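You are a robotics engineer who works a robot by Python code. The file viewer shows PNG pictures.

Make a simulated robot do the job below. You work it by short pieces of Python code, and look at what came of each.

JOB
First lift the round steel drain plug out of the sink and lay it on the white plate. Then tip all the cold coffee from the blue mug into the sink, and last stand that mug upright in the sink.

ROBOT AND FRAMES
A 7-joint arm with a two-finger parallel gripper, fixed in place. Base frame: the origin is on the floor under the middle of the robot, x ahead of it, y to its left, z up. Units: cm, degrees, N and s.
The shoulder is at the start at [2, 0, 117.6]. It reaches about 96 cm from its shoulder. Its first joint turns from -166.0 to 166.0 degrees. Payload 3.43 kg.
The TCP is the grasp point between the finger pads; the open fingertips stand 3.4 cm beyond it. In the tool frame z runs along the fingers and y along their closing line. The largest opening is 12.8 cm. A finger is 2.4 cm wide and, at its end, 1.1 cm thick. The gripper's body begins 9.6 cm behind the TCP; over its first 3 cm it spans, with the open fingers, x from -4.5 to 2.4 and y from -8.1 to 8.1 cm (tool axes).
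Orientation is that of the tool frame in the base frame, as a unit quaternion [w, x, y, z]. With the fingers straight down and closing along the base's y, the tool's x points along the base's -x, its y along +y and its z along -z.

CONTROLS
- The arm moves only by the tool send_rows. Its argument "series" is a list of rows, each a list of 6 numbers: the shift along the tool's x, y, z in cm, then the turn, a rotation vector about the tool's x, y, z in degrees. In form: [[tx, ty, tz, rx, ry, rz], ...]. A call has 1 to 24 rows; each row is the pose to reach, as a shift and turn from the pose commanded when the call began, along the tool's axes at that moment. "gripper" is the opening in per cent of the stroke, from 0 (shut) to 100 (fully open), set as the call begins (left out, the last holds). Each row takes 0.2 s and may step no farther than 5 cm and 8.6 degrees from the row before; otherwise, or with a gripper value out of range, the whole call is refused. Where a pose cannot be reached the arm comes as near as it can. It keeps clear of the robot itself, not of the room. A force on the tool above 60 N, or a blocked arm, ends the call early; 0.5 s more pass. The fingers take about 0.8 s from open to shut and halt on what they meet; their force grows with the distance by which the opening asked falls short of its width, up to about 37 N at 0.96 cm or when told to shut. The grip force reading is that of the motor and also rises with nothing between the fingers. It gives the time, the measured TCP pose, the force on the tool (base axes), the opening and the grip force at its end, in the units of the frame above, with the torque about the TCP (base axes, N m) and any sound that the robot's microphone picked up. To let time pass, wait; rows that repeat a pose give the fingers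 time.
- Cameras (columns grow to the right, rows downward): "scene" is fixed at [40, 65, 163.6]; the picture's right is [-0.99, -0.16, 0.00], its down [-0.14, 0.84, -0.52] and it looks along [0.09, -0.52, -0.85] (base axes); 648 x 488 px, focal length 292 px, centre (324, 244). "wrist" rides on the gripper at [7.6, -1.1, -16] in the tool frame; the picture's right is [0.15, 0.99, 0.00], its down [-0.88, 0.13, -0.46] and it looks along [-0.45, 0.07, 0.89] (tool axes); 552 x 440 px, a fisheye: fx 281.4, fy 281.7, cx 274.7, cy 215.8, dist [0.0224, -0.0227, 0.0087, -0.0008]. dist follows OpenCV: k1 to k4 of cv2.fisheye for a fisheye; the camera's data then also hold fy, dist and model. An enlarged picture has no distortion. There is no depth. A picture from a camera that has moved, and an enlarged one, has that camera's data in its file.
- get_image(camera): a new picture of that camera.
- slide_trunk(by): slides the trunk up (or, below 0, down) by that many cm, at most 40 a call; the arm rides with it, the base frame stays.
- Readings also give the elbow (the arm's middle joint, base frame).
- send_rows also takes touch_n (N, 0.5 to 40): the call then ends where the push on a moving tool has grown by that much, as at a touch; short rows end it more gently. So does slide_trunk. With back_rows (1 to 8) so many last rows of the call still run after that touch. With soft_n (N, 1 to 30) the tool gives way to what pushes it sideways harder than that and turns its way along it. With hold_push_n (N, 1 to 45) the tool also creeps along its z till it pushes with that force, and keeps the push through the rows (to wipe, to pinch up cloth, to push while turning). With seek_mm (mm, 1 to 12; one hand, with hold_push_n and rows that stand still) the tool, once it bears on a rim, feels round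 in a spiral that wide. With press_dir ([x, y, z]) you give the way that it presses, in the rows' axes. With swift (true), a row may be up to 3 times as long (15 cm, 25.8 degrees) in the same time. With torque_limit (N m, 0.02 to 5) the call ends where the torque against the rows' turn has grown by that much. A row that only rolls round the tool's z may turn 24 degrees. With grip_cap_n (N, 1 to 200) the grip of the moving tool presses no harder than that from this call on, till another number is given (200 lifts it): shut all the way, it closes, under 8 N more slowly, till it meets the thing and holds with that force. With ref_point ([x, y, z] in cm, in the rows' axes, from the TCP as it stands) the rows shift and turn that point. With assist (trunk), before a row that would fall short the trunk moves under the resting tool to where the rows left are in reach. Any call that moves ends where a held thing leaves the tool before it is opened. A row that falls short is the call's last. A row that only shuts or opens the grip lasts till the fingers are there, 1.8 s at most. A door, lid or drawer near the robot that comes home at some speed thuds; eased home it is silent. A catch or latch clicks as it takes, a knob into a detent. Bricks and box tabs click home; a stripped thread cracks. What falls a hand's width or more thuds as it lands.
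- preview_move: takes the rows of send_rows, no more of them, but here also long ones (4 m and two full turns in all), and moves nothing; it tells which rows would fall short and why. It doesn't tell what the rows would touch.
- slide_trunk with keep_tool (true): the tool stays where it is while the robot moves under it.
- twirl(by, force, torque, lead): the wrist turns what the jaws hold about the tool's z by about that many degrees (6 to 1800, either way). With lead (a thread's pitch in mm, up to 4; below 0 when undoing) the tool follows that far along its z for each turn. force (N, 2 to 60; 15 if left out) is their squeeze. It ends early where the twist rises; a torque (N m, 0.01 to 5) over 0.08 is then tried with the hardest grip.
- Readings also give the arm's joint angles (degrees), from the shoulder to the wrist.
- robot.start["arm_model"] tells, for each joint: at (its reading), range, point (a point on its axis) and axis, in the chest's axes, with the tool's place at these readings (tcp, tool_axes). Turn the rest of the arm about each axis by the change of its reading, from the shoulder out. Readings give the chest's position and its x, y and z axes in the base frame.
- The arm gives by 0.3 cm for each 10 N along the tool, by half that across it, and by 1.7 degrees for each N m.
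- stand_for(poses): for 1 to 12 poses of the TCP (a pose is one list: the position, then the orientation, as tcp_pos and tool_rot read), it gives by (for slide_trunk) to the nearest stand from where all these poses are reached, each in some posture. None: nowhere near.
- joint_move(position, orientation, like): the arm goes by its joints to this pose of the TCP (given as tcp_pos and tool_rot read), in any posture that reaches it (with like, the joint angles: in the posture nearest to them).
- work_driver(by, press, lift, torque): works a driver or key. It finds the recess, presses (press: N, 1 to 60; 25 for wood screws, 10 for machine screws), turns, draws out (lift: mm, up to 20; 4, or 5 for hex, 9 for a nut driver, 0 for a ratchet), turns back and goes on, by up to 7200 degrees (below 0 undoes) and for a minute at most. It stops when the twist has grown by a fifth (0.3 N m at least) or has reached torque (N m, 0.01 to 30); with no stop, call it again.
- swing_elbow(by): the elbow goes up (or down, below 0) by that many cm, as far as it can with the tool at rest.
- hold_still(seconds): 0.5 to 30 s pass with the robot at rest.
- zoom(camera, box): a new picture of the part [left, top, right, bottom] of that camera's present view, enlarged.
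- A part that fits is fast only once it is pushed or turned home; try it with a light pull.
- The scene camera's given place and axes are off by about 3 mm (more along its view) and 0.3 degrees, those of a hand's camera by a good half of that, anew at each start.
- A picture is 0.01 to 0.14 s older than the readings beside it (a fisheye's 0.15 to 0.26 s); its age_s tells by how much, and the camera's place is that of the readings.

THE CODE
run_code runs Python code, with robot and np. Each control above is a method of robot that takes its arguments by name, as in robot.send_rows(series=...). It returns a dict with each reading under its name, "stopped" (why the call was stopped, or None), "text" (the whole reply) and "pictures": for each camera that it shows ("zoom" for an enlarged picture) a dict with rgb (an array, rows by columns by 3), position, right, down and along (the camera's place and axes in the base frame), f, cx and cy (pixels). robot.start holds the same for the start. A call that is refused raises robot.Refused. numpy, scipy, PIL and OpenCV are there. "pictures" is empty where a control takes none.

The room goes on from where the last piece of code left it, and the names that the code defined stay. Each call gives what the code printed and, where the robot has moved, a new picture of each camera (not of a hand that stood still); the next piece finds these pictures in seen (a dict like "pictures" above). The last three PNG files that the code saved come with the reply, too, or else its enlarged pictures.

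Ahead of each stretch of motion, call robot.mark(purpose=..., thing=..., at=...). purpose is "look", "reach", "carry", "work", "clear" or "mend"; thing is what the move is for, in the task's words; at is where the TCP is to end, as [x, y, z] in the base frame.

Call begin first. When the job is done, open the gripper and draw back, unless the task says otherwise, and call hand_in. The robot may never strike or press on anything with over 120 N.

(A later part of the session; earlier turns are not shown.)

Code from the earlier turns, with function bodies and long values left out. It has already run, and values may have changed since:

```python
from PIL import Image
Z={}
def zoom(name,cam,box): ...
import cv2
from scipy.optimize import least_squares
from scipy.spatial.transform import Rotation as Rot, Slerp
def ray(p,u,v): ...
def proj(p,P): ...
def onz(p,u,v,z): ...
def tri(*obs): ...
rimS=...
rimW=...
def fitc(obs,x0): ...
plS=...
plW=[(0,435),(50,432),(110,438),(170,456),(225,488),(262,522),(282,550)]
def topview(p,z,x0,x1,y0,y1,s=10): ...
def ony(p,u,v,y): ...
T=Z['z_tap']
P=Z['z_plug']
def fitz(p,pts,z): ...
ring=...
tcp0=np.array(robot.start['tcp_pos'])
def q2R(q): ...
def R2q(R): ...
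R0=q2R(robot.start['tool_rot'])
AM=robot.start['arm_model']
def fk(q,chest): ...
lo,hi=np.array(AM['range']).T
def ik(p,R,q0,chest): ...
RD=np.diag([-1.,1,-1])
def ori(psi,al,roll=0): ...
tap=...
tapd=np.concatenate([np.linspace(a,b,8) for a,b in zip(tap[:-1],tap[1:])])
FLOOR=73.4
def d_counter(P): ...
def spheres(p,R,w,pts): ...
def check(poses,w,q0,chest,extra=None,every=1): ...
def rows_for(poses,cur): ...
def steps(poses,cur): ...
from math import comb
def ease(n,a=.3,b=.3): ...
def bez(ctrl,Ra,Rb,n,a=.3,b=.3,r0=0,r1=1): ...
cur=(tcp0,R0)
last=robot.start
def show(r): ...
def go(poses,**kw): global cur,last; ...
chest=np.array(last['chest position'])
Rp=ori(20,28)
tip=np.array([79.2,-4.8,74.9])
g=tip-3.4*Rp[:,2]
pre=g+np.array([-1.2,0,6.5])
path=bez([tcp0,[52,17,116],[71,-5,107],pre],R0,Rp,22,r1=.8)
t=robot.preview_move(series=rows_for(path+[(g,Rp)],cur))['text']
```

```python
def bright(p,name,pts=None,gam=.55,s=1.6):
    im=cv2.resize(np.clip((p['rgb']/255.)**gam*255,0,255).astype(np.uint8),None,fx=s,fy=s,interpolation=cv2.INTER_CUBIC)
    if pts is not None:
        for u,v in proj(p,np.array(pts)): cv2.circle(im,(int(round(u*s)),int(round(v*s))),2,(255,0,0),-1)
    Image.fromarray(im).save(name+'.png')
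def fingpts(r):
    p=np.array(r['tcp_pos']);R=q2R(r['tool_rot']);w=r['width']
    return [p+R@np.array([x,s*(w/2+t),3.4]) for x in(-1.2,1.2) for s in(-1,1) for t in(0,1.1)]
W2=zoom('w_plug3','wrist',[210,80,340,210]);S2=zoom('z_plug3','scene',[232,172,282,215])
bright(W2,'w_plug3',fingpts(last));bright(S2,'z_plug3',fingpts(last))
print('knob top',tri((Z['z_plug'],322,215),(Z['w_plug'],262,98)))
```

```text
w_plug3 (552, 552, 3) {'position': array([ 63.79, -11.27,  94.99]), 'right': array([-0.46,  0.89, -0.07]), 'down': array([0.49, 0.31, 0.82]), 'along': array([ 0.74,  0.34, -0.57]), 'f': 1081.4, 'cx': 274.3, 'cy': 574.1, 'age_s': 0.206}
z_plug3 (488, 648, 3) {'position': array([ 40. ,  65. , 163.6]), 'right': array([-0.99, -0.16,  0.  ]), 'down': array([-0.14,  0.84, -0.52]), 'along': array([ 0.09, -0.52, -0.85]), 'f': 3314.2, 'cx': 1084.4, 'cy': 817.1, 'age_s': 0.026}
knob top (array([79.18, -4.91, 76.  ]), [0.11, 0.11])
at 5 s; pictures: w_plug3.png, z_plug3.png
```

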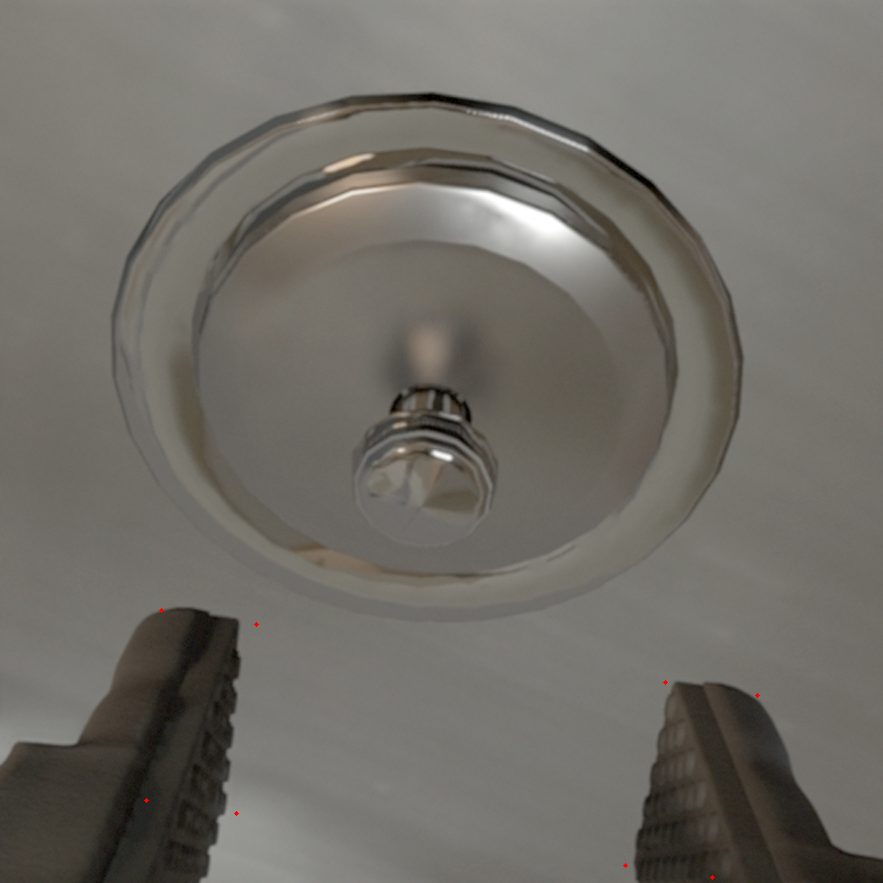

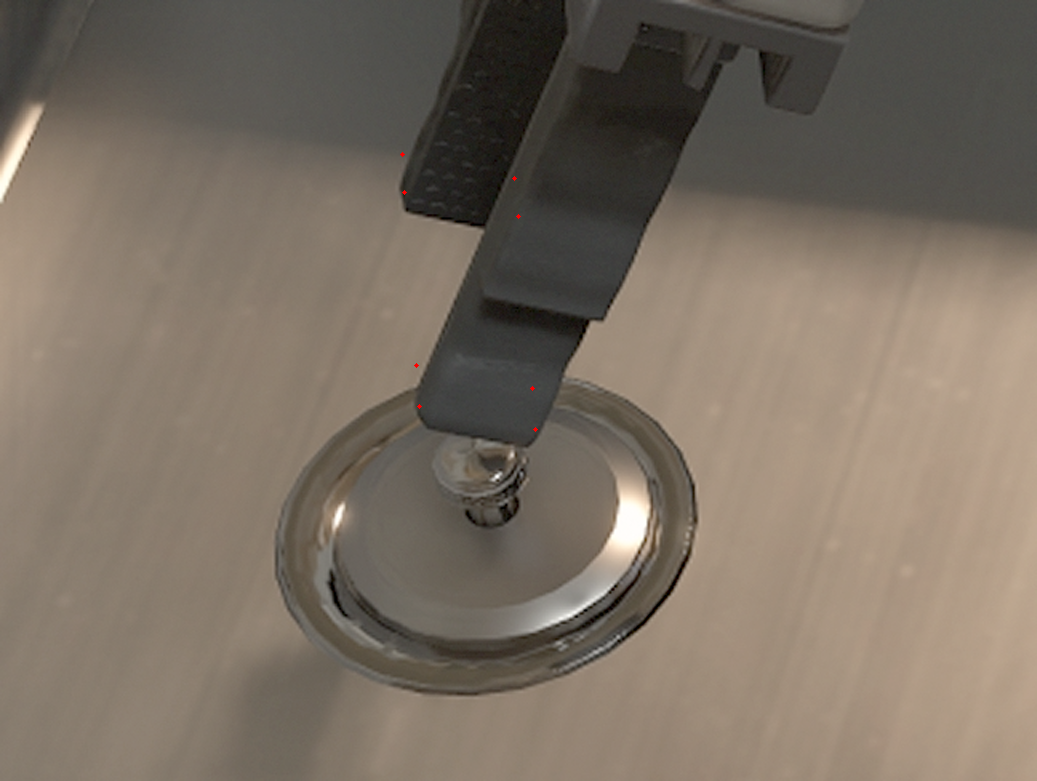

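```python
def cor(p):
    q=dict(p);q['cy']=p['cy']+.0029*p['f'];q['cx']=p['cx']-.0003*p['f'];return q
sc=lambda L:[(u/1.6,v/1.6) for u,v in L]
ringW=sc([(112,320),(125,260),(160,197),(210,152),(275,117),(350,97),(432,93),(515,106),(590,137),(655,183),(703,238),(734,298),(744,358),(738,420),(690,520),(600,590),(450,621),(300,592),(180,510),(130,435)])
topW=sc([(425,240),(478,244),(528,265),(570,297),(602,335),(622,380),(375,243),(330,258),(285,285)])
topS=[(195+u/3.5,150+v/3.5) for u,v in [(712,310),(700,375),(665,425),(615,470),(550,500),(480,517),(410,512),(700,250),(660,200),(590,165),(520,157)]]
print('ring',fitc([(cor(P),ring),(W2,ringW)],[79,-5,73.5,4.5]))
print('disc top',fitc([(cor(P),topS),(W2,topW)],[79,-5,74,3]))
print('knob top',tri((cor(P),195+440/3.5,150+222/3.5),(W2,422/1.6,507/1.6)))
print('stem base',tri((cor(P),195+473/3.5,150+328/3.5),(W2,431/1.6,415/1.6)))
print('knob w',np.linalg.norm(onz(W2,352/1.6,465/1.6,75.5)-onz(W2,498/1.6,470/1.6,75.5)))
for z in (73.2,73.5,73.8): print(z,fitz(W2,ringW,z))
```

```text
ring (array([79.31, -5.05, 73.76,  4.66]), np.float64(0.06743446336385397))
disc top (array([79.01, -5.09, 74.36,  2.73]), np.float64(0.04116487216031101))
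knob top (array([79.06, -5.01, 76.4 ]), [0.01, 0.01])
stem base (array([79.05, -5.04, 74.49]), [0.02, 0.02])
knob w 2.095000844507133
73.2 (array([79.71, -4.88,  4.83]), 0.02)
73.5 (array([79.49, -4.97,  4.76]), 0.02)
73.8 (array([79.27, -5.06,  4.7 ]), 0.02)
at 5 s; pictures: none, as the robot has not moved
```

```python
knobc=np.array([79.05,-5.04,75.9]);g=knobc-2.5*Rp[:,2]-np.array([.08,.03,0])
path=bez([cur[0],g+[0,0,3],g],Rp,Rp,7,.4,.5)
print(robot.preview_move(series=rows_for(path,cur))['text'])
robot.mark(purpose='reach',thing='round steel drain plug',at=[float(v) for v in g])
r=go(path)
if not r['stopped'] and np.linalg.norm(r['contact_force'])<6 and np.linalg.norm(np.array(r['tcp_pos'])-g)<.35:
    r=go([cur],gripper=0,grip_cap_n=25)
W3=zoom('w_plug4','wrist',[205,105,345,245]);bright(W3,'w_plug4');S3=zoom('z_plug4','scene',[232,172,282,215]);bright(S3,'z_plug4')
```

```text
every row is in reach
{'stopped': None, 'time_s': 6.9, 'tcp_pos': [77.84, -5.35, 79.67], 'tool_rot': [0.244, -0.167, 0.955, 0.037], 'contact_force': [-16.2, 3.1, 28.2], 'wrist_torque': [-0.42, -0.19, -0.26], 'width': 4.7, 'finger_force': 0.0, 'joint angles': [11.5, 79.4, 7.9, 50.0, 13.8, 26.5, -42.5], 'elbow': [37.44, -6.93, 120.63], "joints allow a turn about the tool's z of": [240.0, -160.0], 'trunk travel left (down, up)': [-24.0, 8.4], 'chest position': [-0.27, 0.01, 117.62]}
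aim [77.87 -5.47 78.11] ang err 0.89
w_plug4 (552, 552, 3) {'position': array([ 64.9 , -11.13,  90.08]), 'right': array([-0.45,  0.89, -0.08]), 'down': array([0.48, 0.32, 0.82]), 'along': array([ 0.75,  0.33, -0.57]), 'f': 1033.1, 'cx': 274.4, 'cy': 439.3, 'age_s': 0.2}
z_plug4 (488, 648, 3) {'position': array([ 40. ,  65. , 163.6]), 'right': array([-0.99, -0.16,  0.  ]), 'down': array([-0.14,  0.84, -0.52]), 'along': array([ 0.09, -0.52, -0.85]), 'f': 3314.2, 'cx': 1084.4, 'cy': 817.1, 'age_s': 0.02}
at 7 s; pictures: scene, wrist, w_plug4.png, z_plug4.png
```

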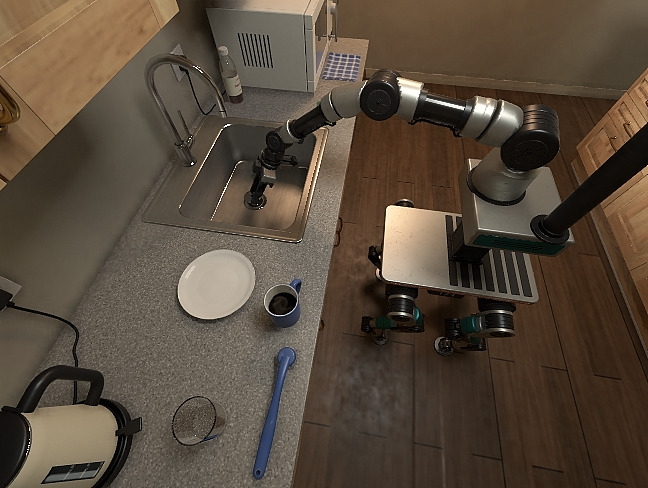

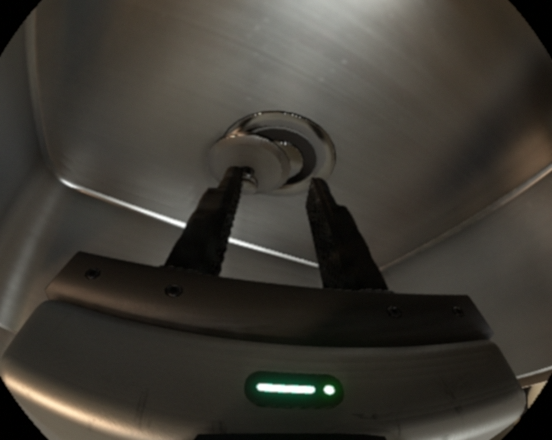

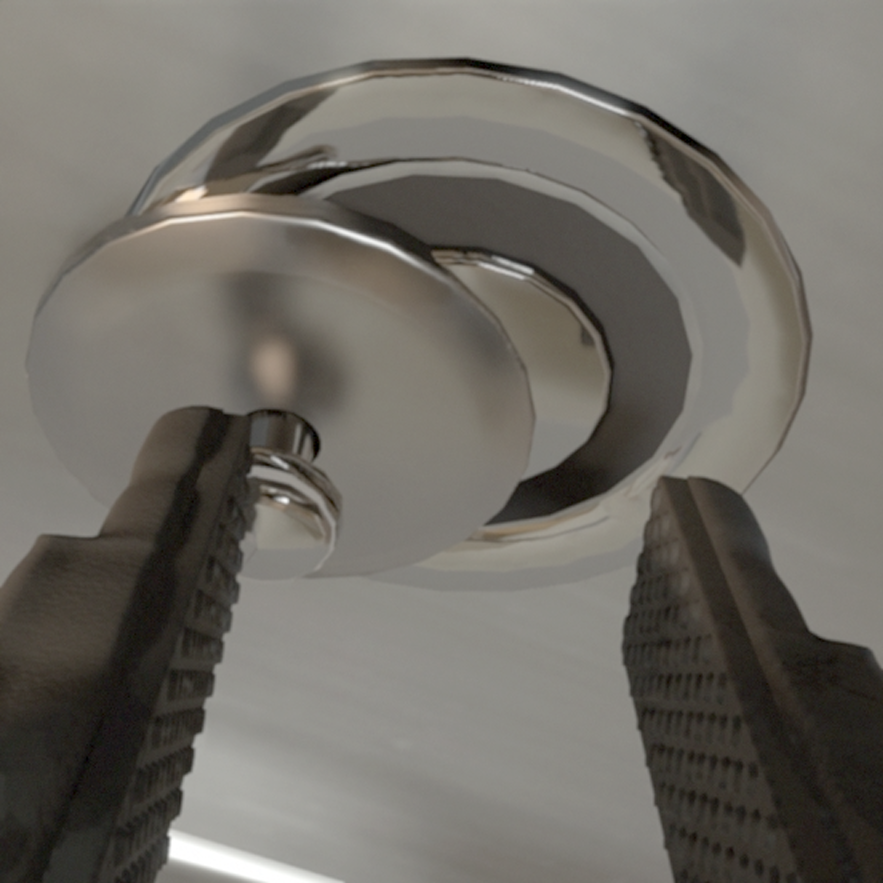

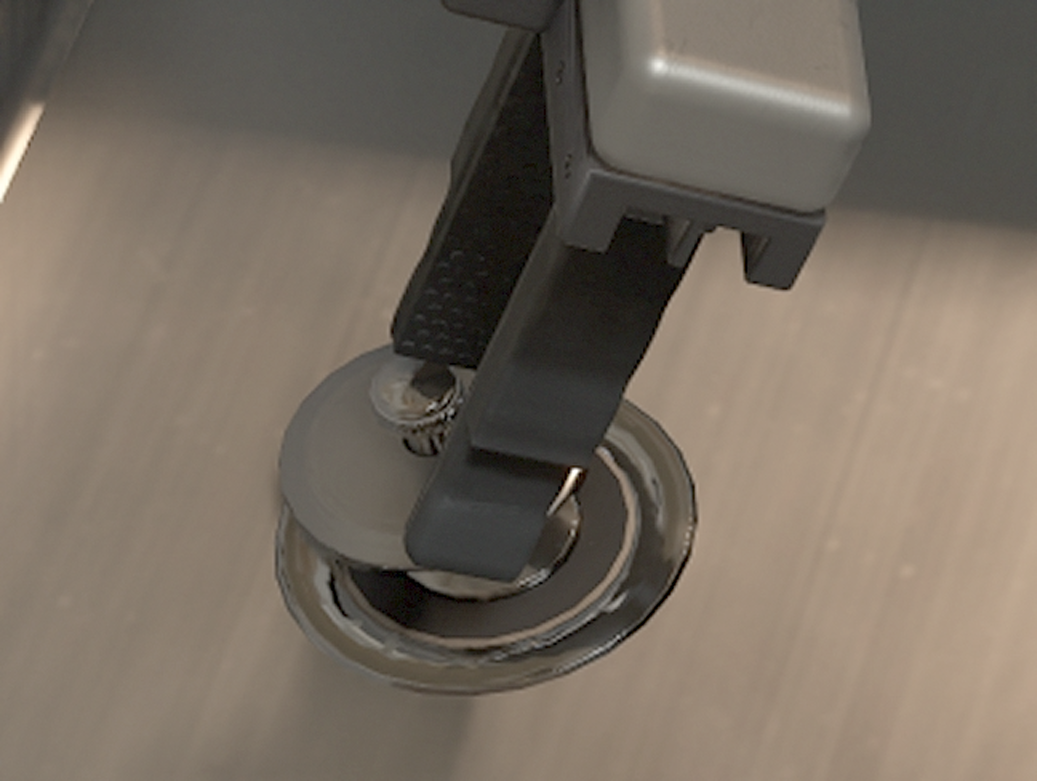

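```python
up=np.array([77.8,-5.45,81.2])
robot.mark(purpose='mend',thing='round steel drain plug',at=[float(v) for v in up])
r=go(bez([cur[0],up],Rp,Rp,3,.3,.5))
W4=zoom('w_plug5','wrist',[190,85,330,225]);bright(W4,'w_plug5');S4=zoom('z_plug5','scene',[230,172,280,215]);bright(S4,'z_plug5')
```

```text
{'stopped': None, 'time_s': 8.0, 'tcp_pos': [77.94, -5.35, 81.09], 'tool_rot': [0.237, -0.168, 0.956, 0.043], 'contact_force': [-0.2, 0.4, -0.9], 'wrist_torque': [-0.02, 0.01, 0.02], 'width': 4.8, 'finger_force': 0.1, 'joint angles': [11.8, 77.4, 8.1, 51.1, 13.6, 28.4, -42.3], 'elbow': [37.52, -6.86, 121.85], "joints allow a turn about the tool's z of": [240.0, -160.0], 'trunk travel left (down, up)': [-24.0, 8.4], 'chest position': [-0.04, 0.09, 117.66]}
aim [77.8  -5.45 81.2 ] ang err 0.2
w_plug5 (552, 552, 3) {'position': array([ 65.08, -11.32,  91.61]), 'right': array([-0.46,  0.89, -0.06]), 'down': array([0.49, 0.31, 0.82]), 'along': array([ 0.74,  0.34, -0.57]), 'f': 1006.4, 'cx': 336.2, 'cy': 518.1, 'age_s': 0.184}
z_plug5 (488, 648, 3) {'position': array([ 40. ,  65. , 163.6]), 'right': array([-0.99, -0.16,  0.  ]), 'down': array([-0.14,  0.84, -0.52]), 'along': array([ 0.09, -0.52, -0.85]), 'f': 3314.2, 'cx': 1107.1, 'cy': 817.1, 'age_s': 0.038}
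at 8 s; pictures: scene, wrist, w_plug5.png, z_plug5.png
```

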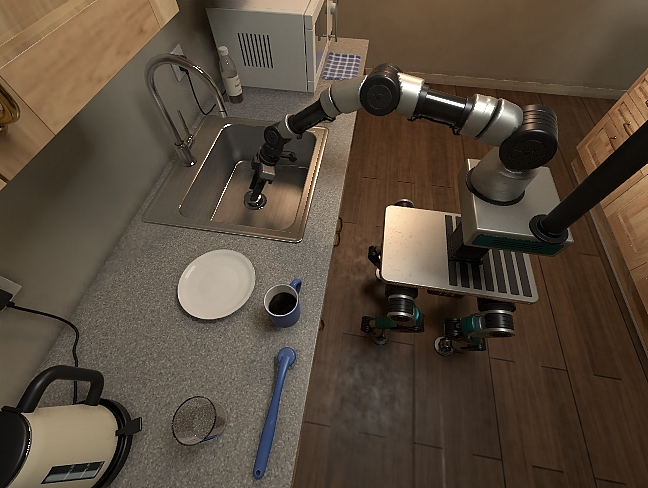

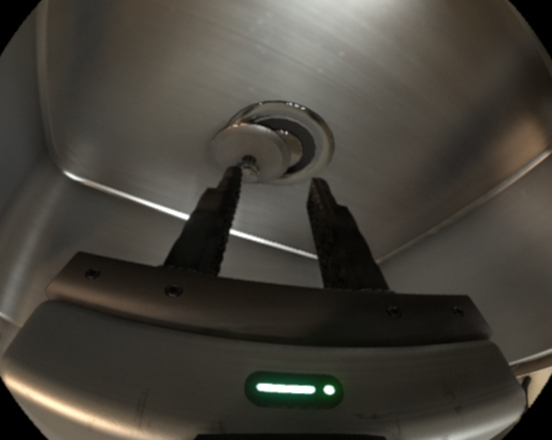

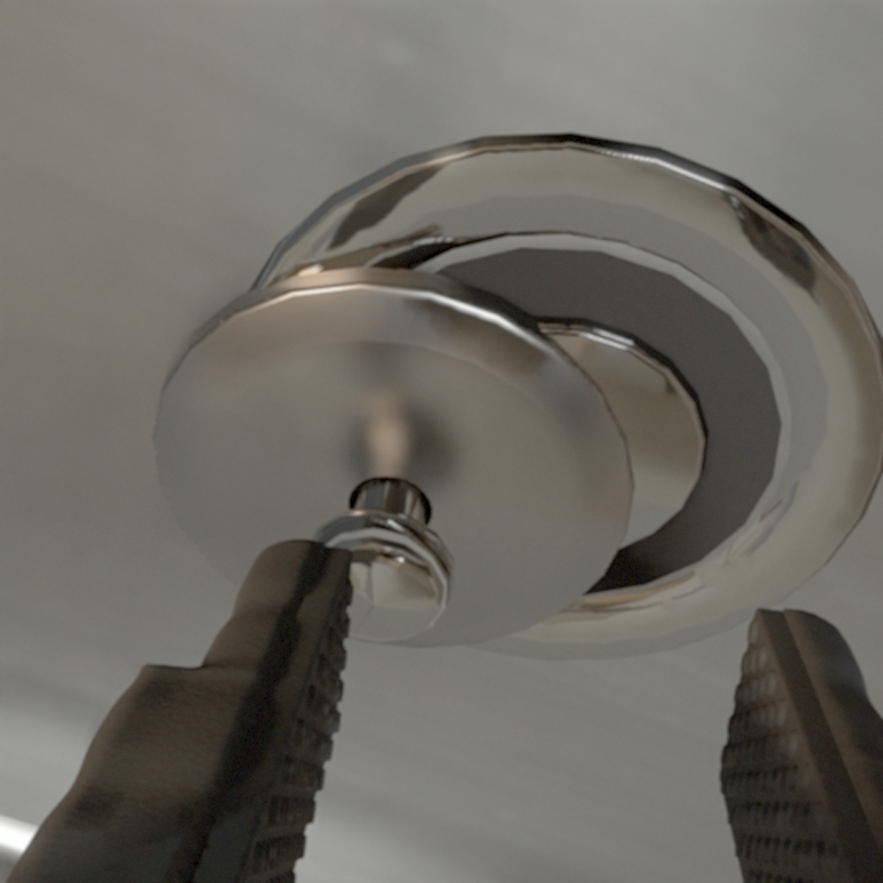

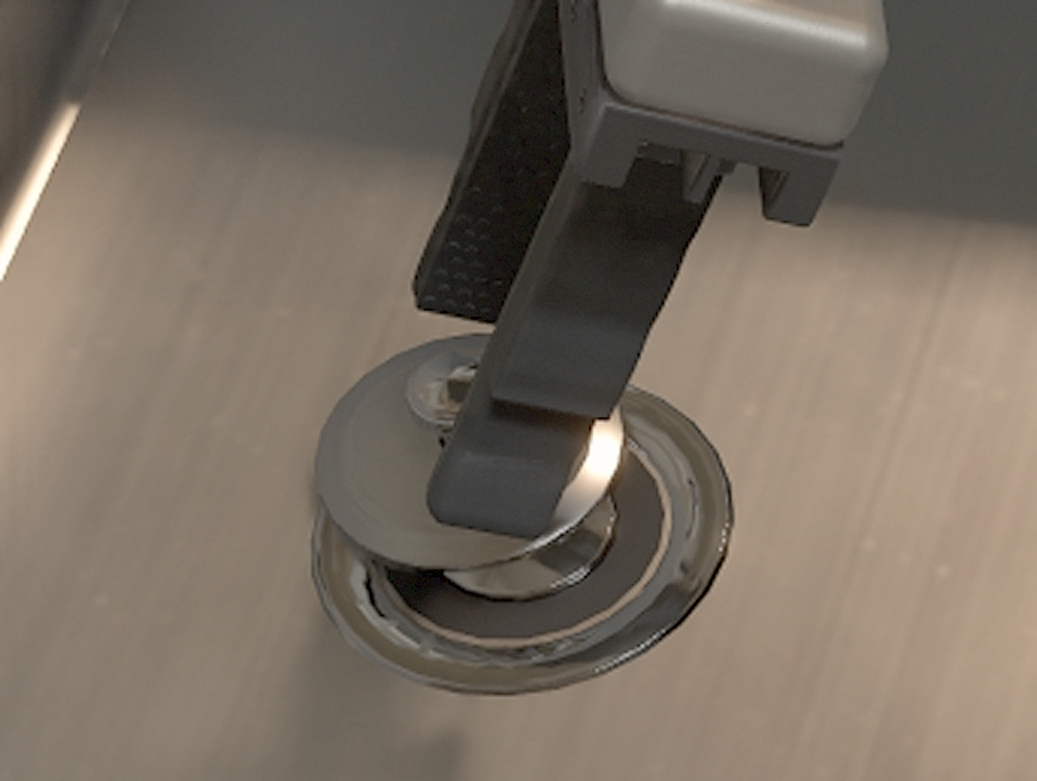

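```python
print('knob top',tri((cor(S3),411/1.6,382/1.6),(W4,370/1.6,603/1.6)))
print('stem base',tri((cor(S3),428/1.6,438/1.6),(W4,390/1.6,508/1.6)))
print(onz(W4,390/1.6,508/1.6,74.5),onz(W4,370/1.6,603/1.6,76.4))
W5=zoom('w_plug6','wrist',[190,85,330,225]);print(np.abs(cv2.GaussianBlur(W5['rgb'].astype(float)-W4['rgb'],(0,0),3)).max())
```

```text
knob top (array([81.07, -6.72, 76.42]), [0.07, 0.07])
stem base (array([81.05, -6.69, 74.59]), [0.03, 0.03])
[81.17 -6.67 74.5 ] [81.17 -6.73 76.4 ]
w_plug6 (552, 552, 3) {'position': array([ 65.08, -11.32,  91.61]), 'right': array([-0.46,  0.89, -0.06]), 'down': array([0.49, 0.31, 0.82]), 'along': array([ 0.74,  0.34, -0.57]), 'f': 1006.4, 'cx': 336.2, 'cy': 518.1, 'age_s': 0.184}
13.05338929090823
at 8 s; pictures: w_plug6.png
```

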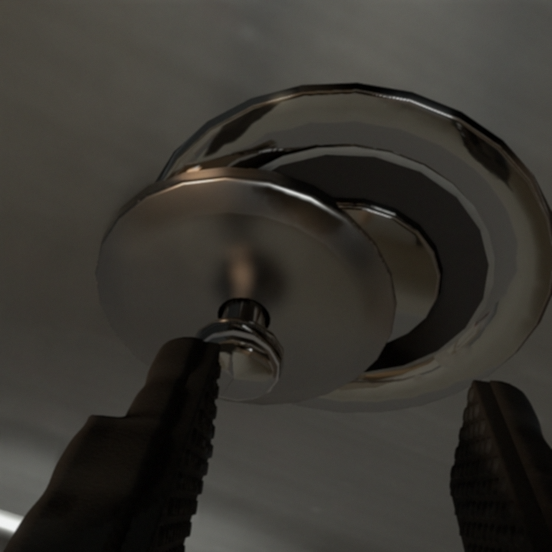

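```python
Rp2=ori(18,31)
knobc=np.array([81.1,-6.7,75.95]);g=knobc-2.55*Rp2[:,2]-np.array([.1,.08,0])
path=bez([cur[0],g+[0,0,3.1],g+[0,0,2.5],g],Rp,Rp2,8,.3,.4,r1=.6)
check(path,4.8,last['joint angles'],chest)
t=robot.preview_move(series=rows_for(path,cur))['text'];print(t)
if 'every row is in reach' in t:
    robot.mark(purpose='reach',thing='round steel drain plug',at=[float(v) for v in g])
    r=go(path,touch_n=6)
    W3=zoom('w_plug4','wrist',[205,105,345,245]);bright(W3,'w_plug4',[knobc+[0,0,.45]])
```

```text
0 [78.  -5.6 81.2] q [ 12.  78.   8.  51.  14.  28. -43.] err 0.00 ctr 2.9 cam fing/held 4.6 tap 10.3 wrist
1 [78.5 -6.1 81.2] q [ 12.  78.   9.  49.  14.  28. -43.] err 0.00 ctr 3.1 cam fing/held 4.5 tap 10.3 wrist
2 [79.1 -6.6 81. ] q [ 13.  80.   9.  47.  14.  28. -43.] err 0.00 ctr 3.5 cam fing/held 4.4 tap 10.4 wrist
3 [79.6 -7.  80.5] q [ 13.  81.   9.  45.  14.  28. -43.] err 0.00 ctr 3.6 cam fing/held 3.9 tap 10.8 wrist
4 [79.7 -7.2 79.7] q [ 13.  82.   9.  44.  14.  27. -43.] err 0.00 ctr 3.7 cam fing/held 3.1 tap 11.4 wrist
5 [79.7 -7.2 78.9] q [ 13.  84.   9.  43.  14.  28. -44.] err 0.00 ctr 3.7 cam fing/held 2.3 tap 11.8 wrist
6 [79.8 -7.2 78.3] q [ 13.  85.   9.  42.  14.  28. -44.] err 0.00 ctr 3.7 cam fing/held 1.8 tap 12.1 wrist
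7 [79.8 -7.2 78.1] q [ 13.  85.  10.  42.  14.  28. -44.] err 0.00 ctr 3.7 cam fing/held 1.6 tap 12.2 wrist
every row is in reach
{'stopped': None, 'time_s': 10.6, 'tcp_pos': [79.93, -7.12, 78.21], 'tool_rot': [0.265, -0.15, 0.952, 0.042], 'contact_force': [-0.9, 0.1, 1.3], 'wrist_torque': [-0.03, 0.05, 0.02], 'width': 4.8, 'finger_force': 0.0, 'joint angles': [13.2, 84.8, 9.7, 41.7, 14.2, 27.7, -43.7], 'elbow': [37.28, -7.75, 117.43], "joints allow a turn about the tool's z of": [230.0, -150.0], 'trunk travel left (down, up)': [-24.0, 8.4], 'chest position': [-0.06, 0.09, 117.67]}
aim [79.75 -7.19 78.14] ang err 0.14
w_plug4 (552, 552, 3) {'position': array([ 66.23, -13.03,  87.92]), 'right': array([-0.43,  0.9 , -0.08]), 'down': array([0.45, 0.29, 0.84]), 'along': array([ 0.78,  0.33, -0.53]), 'f': 1033.1, 'cx': 274.4, 'cy': 439.3, 'age_s': 0.192}
at 11 s; pictures: scene, wrist, w_plug4.png
```

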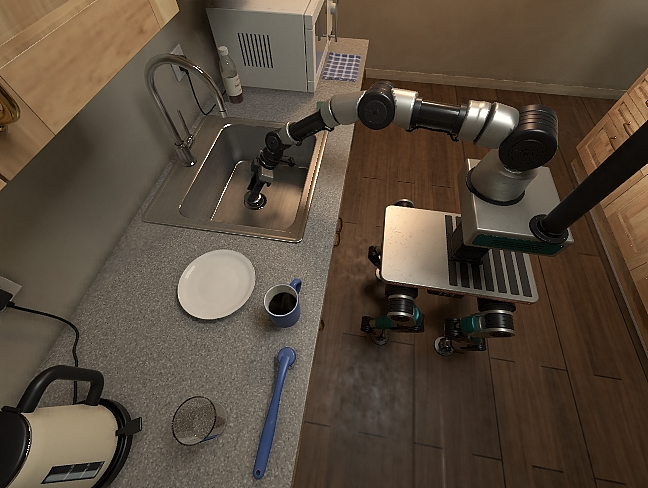

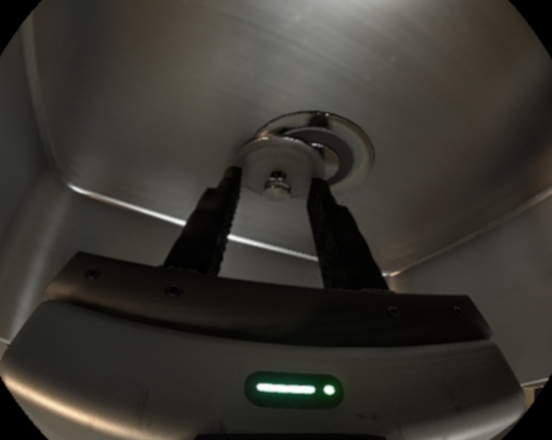

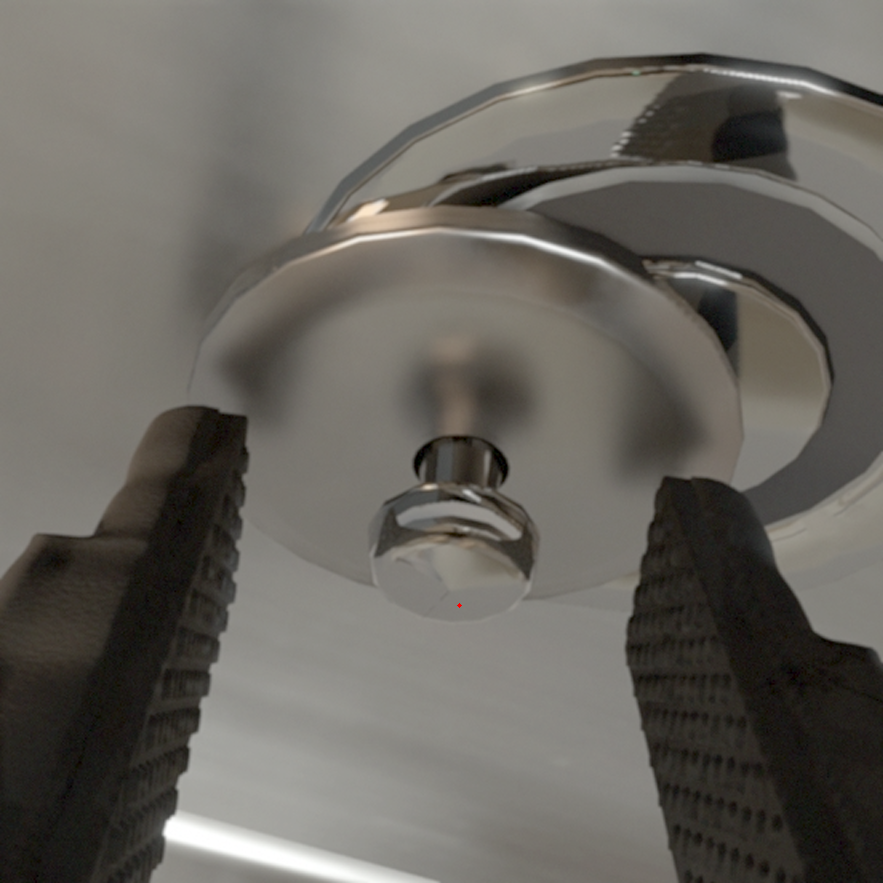

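```python
r=go([cur],gripper=0,grip_cap_n=25)
W3=zoom('w_plug4','wrist',[205,105,345,245]);bright(W3,'w_plug4')
Rpl=ori(26,31)
print('plate',fitc([(cor(Z['z_plate']),plS),(Z['w_mug'],plW)],[70,32,92,10]))
print('mug rim',fitc([(cor(Z['z_mug']),rimS),(Z['w_mug'],rimW)],[52,42,100,4]))
off=Rp2.T@(np.array([81.1,-6.7,73.8])-np.array(last['tcp_pos']))
above=np.array([72.6,37.9,93.0])-Rpl@off
def heldplug(p,R):
    c=p+R@off;return [('held',c+[3.3*np.cos(a),3.3*np.sin(a),.2],.2) for a in np.arange(8)*np.pi/4]
path=bez([cur[0],cur[0]+[-1,0,12],[71,-4,104],[70,12,102],[71,38,108],above],Rp2,Rpl,24,.3,.3)
print(steps(path,cur));check(path,2,last['joint angles'],chest,heldplug)
print(robot.preview_move(series=rows_for(path,cur))['text'])
```

```text
{'stopped': None, 'time_s': 12.2, 'tcp_pos': [79.92, -7.09, 78.22], 'tool_rot': [0.267, -0.152, 0.951, 0.042], 'contact_force': [2.0, 0.4, 4.1], 'mean force': [0.11, 0.52, 2.56], 'wrist_torque': [0.03, 0.0, 0.01], 'width': 1.9, 'finger_force': 21.5, 'joint angles': [13.3, 84.6, 10.0, 42.4, 14.3, 27.0, -44.0], 'elbow': [37.29, -7.76, 117.62], "joints allow a turn about the tool's z of": [230.0, -150.0], 'trunk travel left (down, up)': [-24.0, 8.4], 'chest position': [-0.06, 0.09, 117.67]}
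aim [79.75 -7.19 78.14] ang err 0.39
w_plug4 (552, 552, 3) {'position': array([ 66.18, -12.86,  87.92]), 'right': array([-0.42,  0.9 , -0.07]), 'down': array([0.45, 0.28, 0.85]), 'along': array([ 0.79,  0.33, -0.52]), 'f': 1033.1, 'cx': 274.4, 'cy': 439.3, 'age_s': 0.193}
plate (array([73.07, 38.18, 93.05,  9.93]), np.float64(0.13563297755076817))
mug rim (array([ 53.66,  42.8 , 100.47,   4.01]), np.float64(0.09288612516437732))
[3.37 0.43]
0 [79.7 -7.2 78.5] q [ 13.  84.  10.  42.  14.  27. -44.] err 0.00 ctr 3.7 cam fing/held 0.7 tap 12.0 wrist
1 [79.6 -7.2 79.6] q [ 13.  82.  10.  45.  14.  27. -44.] err 0.00 ctr 3.6 cam fing/held 1.8 tap 11.5 wrist
2 [79.3 -7.1 81.3] q [ 14.  79.  10.  48.  14.  27. -44.] err 0.00 ctr 3.4 cam fing/held 3.5 tap 10.8 wrist
3 [78.8 -6.9 83.6] q [ 14.  75.  10.  53.  14.  26. -44.] err 0.00 ctr 3.7 cam fing/held 5.7 tap 10.2 wrist
4 [78.1 -6.4 86.2] q [ 14.  71.  10.  58.  14.  26. -44.] err 0.00 ctr 5.0 cam fing/held 8.4 tap 9.9 wrist
5 [77.2 -5.5 89.1] q [ 14.  66.  10.  63.  14.  25. -43.] err 0.00 ctr 7.0 cam fing/held 11.3 tap 8.3 box
6 [76.2 -4.2 91.9] q [ 13.  61.  10.  68.  15.  25. -42.] err 0.00 ctr 9.4 cam fing/held 12.9 tap 7.0 box
7 [75.1 -2.3 94.5] q [ 12.  56.  10.  73.  15.  25. -41.] err 0.00 ctr 11.7 cam fing/held 14.0 tap 6.6 box
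8 [74.2  0.1 96.7] q [ 10.  52.   9.  76.  15.  25. -39.] err 0.00 ctr 13.9 cam fing/held 13.1 tap 7.2 box
9 [73.3  2.8 98.5] q [  7.  49.   8.  79.  15.  24. -36.] err 0.00 ctr 15.5 body fing/held 11.4 tap 7.0 body
10 [72.6  5.8 99.9] q [  3.  47.   7.  80.  14.  24. -33.] err 0.00 ctr 16.6 body fing/held 9.2 tap 7.7 body
11 [ 72.1   8.9 101. ] q [ -1.  45.   5.  81.  14.  25. -30.] err 0.00 ctr 17.4 body fing/held 7.4 tap 9.1 body
12 [ 71.7  12.1 101.9] q [ -5.  44.   3.  81.  13.  25. -26.] err 0.00 ctr 17.7 body fing/held 6.5 tap 11.1 body
13 [ 71.4  15.4 102.5] q [ -9.  44.   2.  80.  13.  25. -23.] err 0.00 ctr 18.2 body fing/held 6.9 tap 13.3 body
14 [ 71.2  18.8 103. ] q [-14.  45.  -0.  79.  12.  26. -19.] err 0.00 ctr 18.6 body fing/held 7.3 tap 15.9 body
15 [ 71.   22.1 103.2] q [-18.  46.  -2.  77.  11.  27. -16.] err 0.00 ctr 18.9 body fing/held 7.6 tap 18.6 body
16 [ 71.   25.5 103.3] q [-22.  47.  -4.  74.  11.  29. -12.] err 0.00 ctr 19.0 body fing/held 7.7 tap 21.4 body
17 [ 71.   28.8 103.1] q [-25.  49.  -5.  70.  10.  30.  -9.] err 0.00 ctr 18.8 body fing/held 7.5 tap 24.3 body
18 [ 71.1  31.9 102.6] q [-28.  52.  -7.  66.   9.  32.  -6.] err 0.00 ctr 18.3 body fing/held 7.0 tap 27.0 body
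19 [ 71.2  34.5 101.7] q [-31.  55.  -8.  61.   9.  33.  -3.] err 0.00 ctr 17.4 body fing/held 6.1 tap 29.4 body
20 [ 71.3  36.4 100.4] q [-32.  58.  -8.  58.   9.  34.  -2.] err 0.00 ctr 16.0 body fing/held 4.8 tap 31.1 body
21 [71.4 37.2 98.9] q [-32.  60.  -8.  56.   9.  33.  -2.] err 0.00 ctr 14.5 body fing/held 3.2 tap 31.8 body
22 [71.5 37.4 97.8] q [-32.  61.  -8.  56.   9.  32.  -2.] err 0.00 ctr 13.4 body fing/held 2.2 tap 32.0 body
23 [71.5 37.3 97.4] q [-32.  62.  -8.  56.   9.  32.  -2.] err 0.00 ctr 13.1 body fing/held 1.8 tap 32.0 body
every row is in reach
at 12 s; pictures: scene, wrist, w_plug4.png
```

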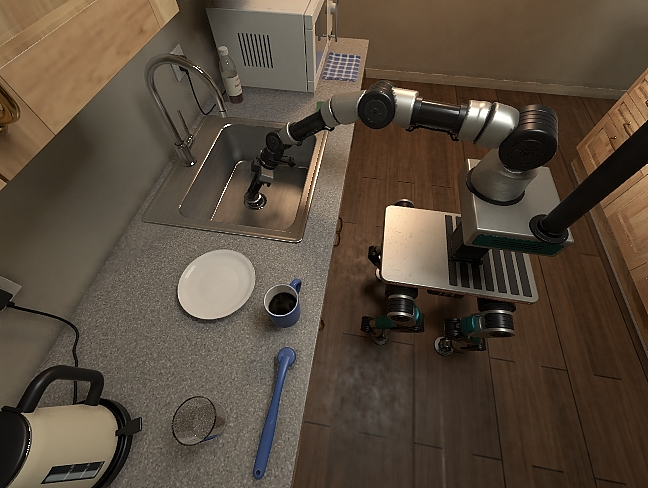

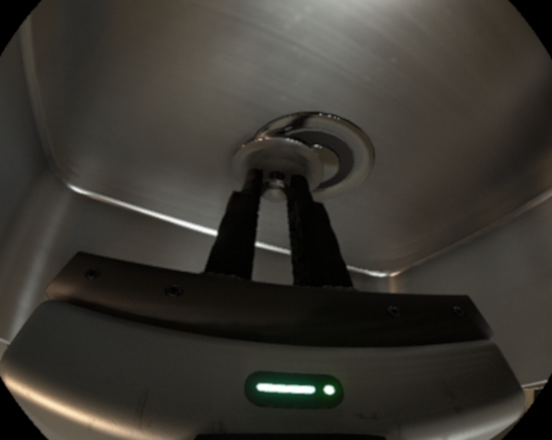

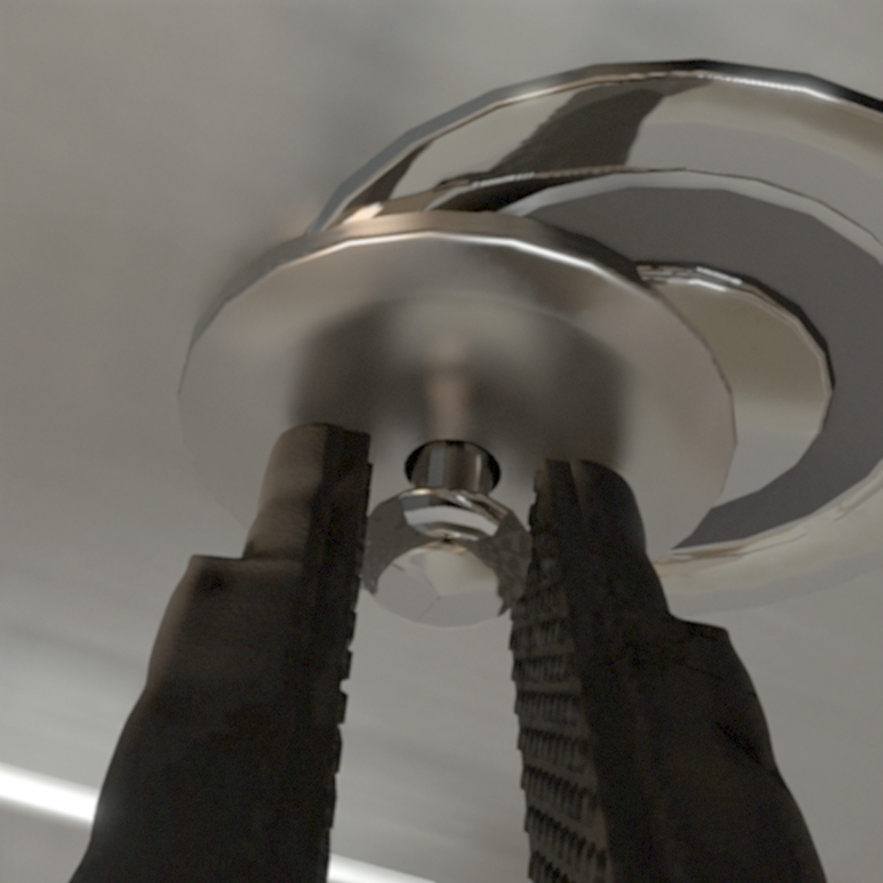

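```python
robot.mark(purpose='carry',thing='round steel drain plug',at=[float(v) for v in above-[0,0,1.4]])
r=go(path)
W3=zoom('w_plug4','wrist',[205,105,345,245]);bright(W3,'w_plug4');zoom('z_plate2','scene',[165,225,315,335]);0
```

```text
{'stopped': None, 'time_s': 17.3, 'tcp_pos': [71.67, 37.46, 97.39], 'tool_rot': [0.262, -0.217, 0.938, 0.062], 'contact_force': [-0.9, -1.0, -0.5], 'wrist_torque': [0.01, 0.04, -0.01], 'width': 1.9, 'finger_force': 21.7, 'joint angles': [-32.3, 61.4, -8.0, 56.0, 9.1, 31.8, -2.0], 'elbow': [30.3, 17.37, 131.76], "joints allow a turn about the tool's z of": [200.0, -200.0], 'trunk travel left (down, up)': [-24.0, 8.4], 'chest position': [-0.04, 0.09, 117.65]}
aim [71.49 37.35 97.42] ang err 0.3
w_plug4 (552, 552, 3) {'position': array([ 59.03,  29.79, 107.16]), 'right': array([-0.55,  0.83, -0.08]), 'down': array([0.41, 0.34, 0.85]), 'along': array([ 0.73,  0.43, -0.53]), 'f': 1033.1, 'cx': 274.4, 'cy': 439.3, 'age_s': 0.19}
z_plate2 (488, 648, 3) {'position': array([ 40. ,  65. , 163.6]), 'right': array([-0.99, -0.16,  0.  ]), 'down': array([-0.14,  0.84, -0.52]), 'along': array([ 0.09, -0.52, -0.85]), 'f': 1261.6, 'cx': 686.9, 'cy': 88.5, 'age_s': 0.043}
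at 17 s; pictures: scene, wrist, w_plug4.png, z_plate2.png
```

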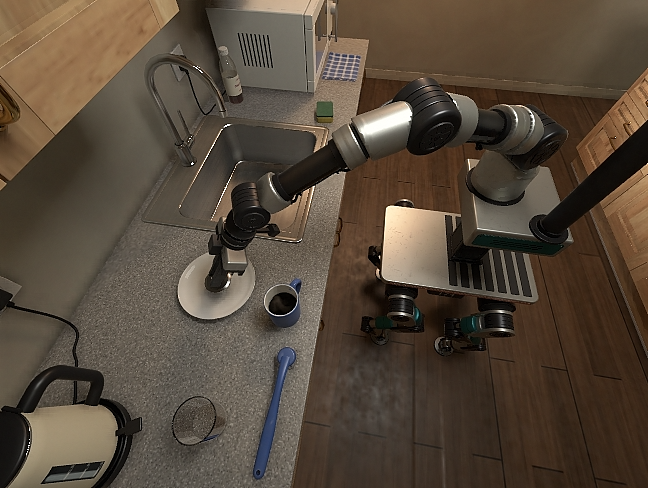

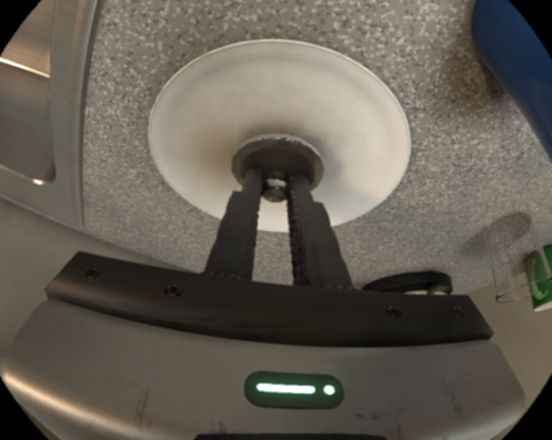

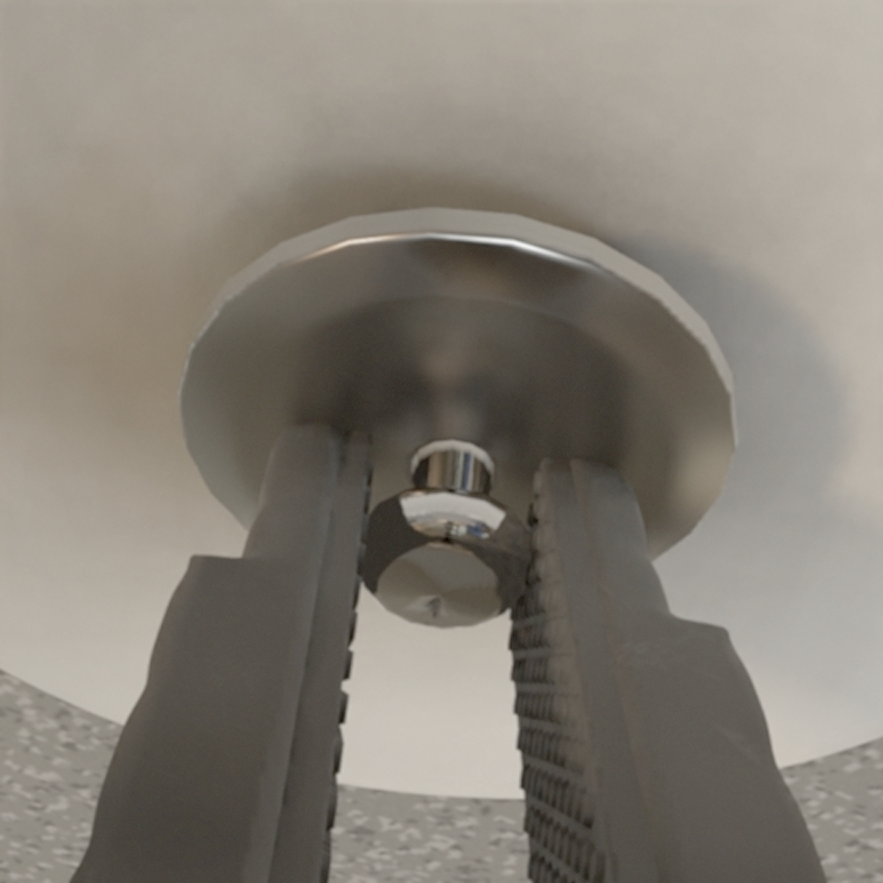

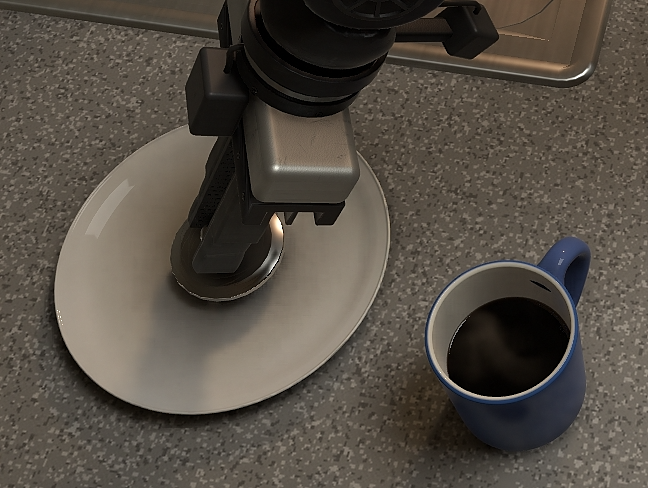

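```python
r=go([(cur[0]-[0,0,d],Rpl) for d in (.35,.7,.95,1.15,1.35,1.55,1.75,1.95,2.15,2.35)],touch_n=3.5)
print(r['text'][:300])
```

```text
{'stopped': "stopped in row 9: the force on the tool changed by as much as was asked; the commanded pose now lies on the row's line, as far along as the tool got", 'time_s': 19.7, 'tcp_pos': [71.49, 37.33, 95.85], 'tool_rot': [0.263, -0.217, 0.938, 0.061], 'contact_force': [-1.2, -0.1, 0.4], 'wrist_torque': [0.01, -0.02, -0.01], 'width': 1.9, 'finger_force': 21.6, 'joint angles': [-32.3, 62.7, -7.8, 56.3, 9.1, 30.3, -2.0], 'elbow': [30.5, 17.44, 130.8], "joints allow a turn about the tool's z of": [200.0, -200.0], 'trunk travel left (down, up)': [-24.0, 8.5], 'chest position': [-0.04, 0.09, 117.64], 'stopped in row 9': "the force on the tool changed by as much as was asked; the commanded pose now lies on the row's line, as far along as the tool got"}
aim [71.49 37.35 95.07] ang err 0.33
time_s: 19.7
tcp_pos: [71.49, 37.33, 95.85]
tool_rot: [0.263, -0.217, 0.938, 0.061]
contact_force: [-1.2, -0.1, 0.4]
wrist_torque: [0.01, -0.02, -0.01]
width: 1.9
finger_force: 21.6
joint angles: [-32.3, 62.7, -7.8, 56.3, 9.1, 30.3, -2.0]
elbow: [30.5, 17.44, 130.8]
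joints allow a turn about the too
at 20 s; pictures: scene, wrist
```

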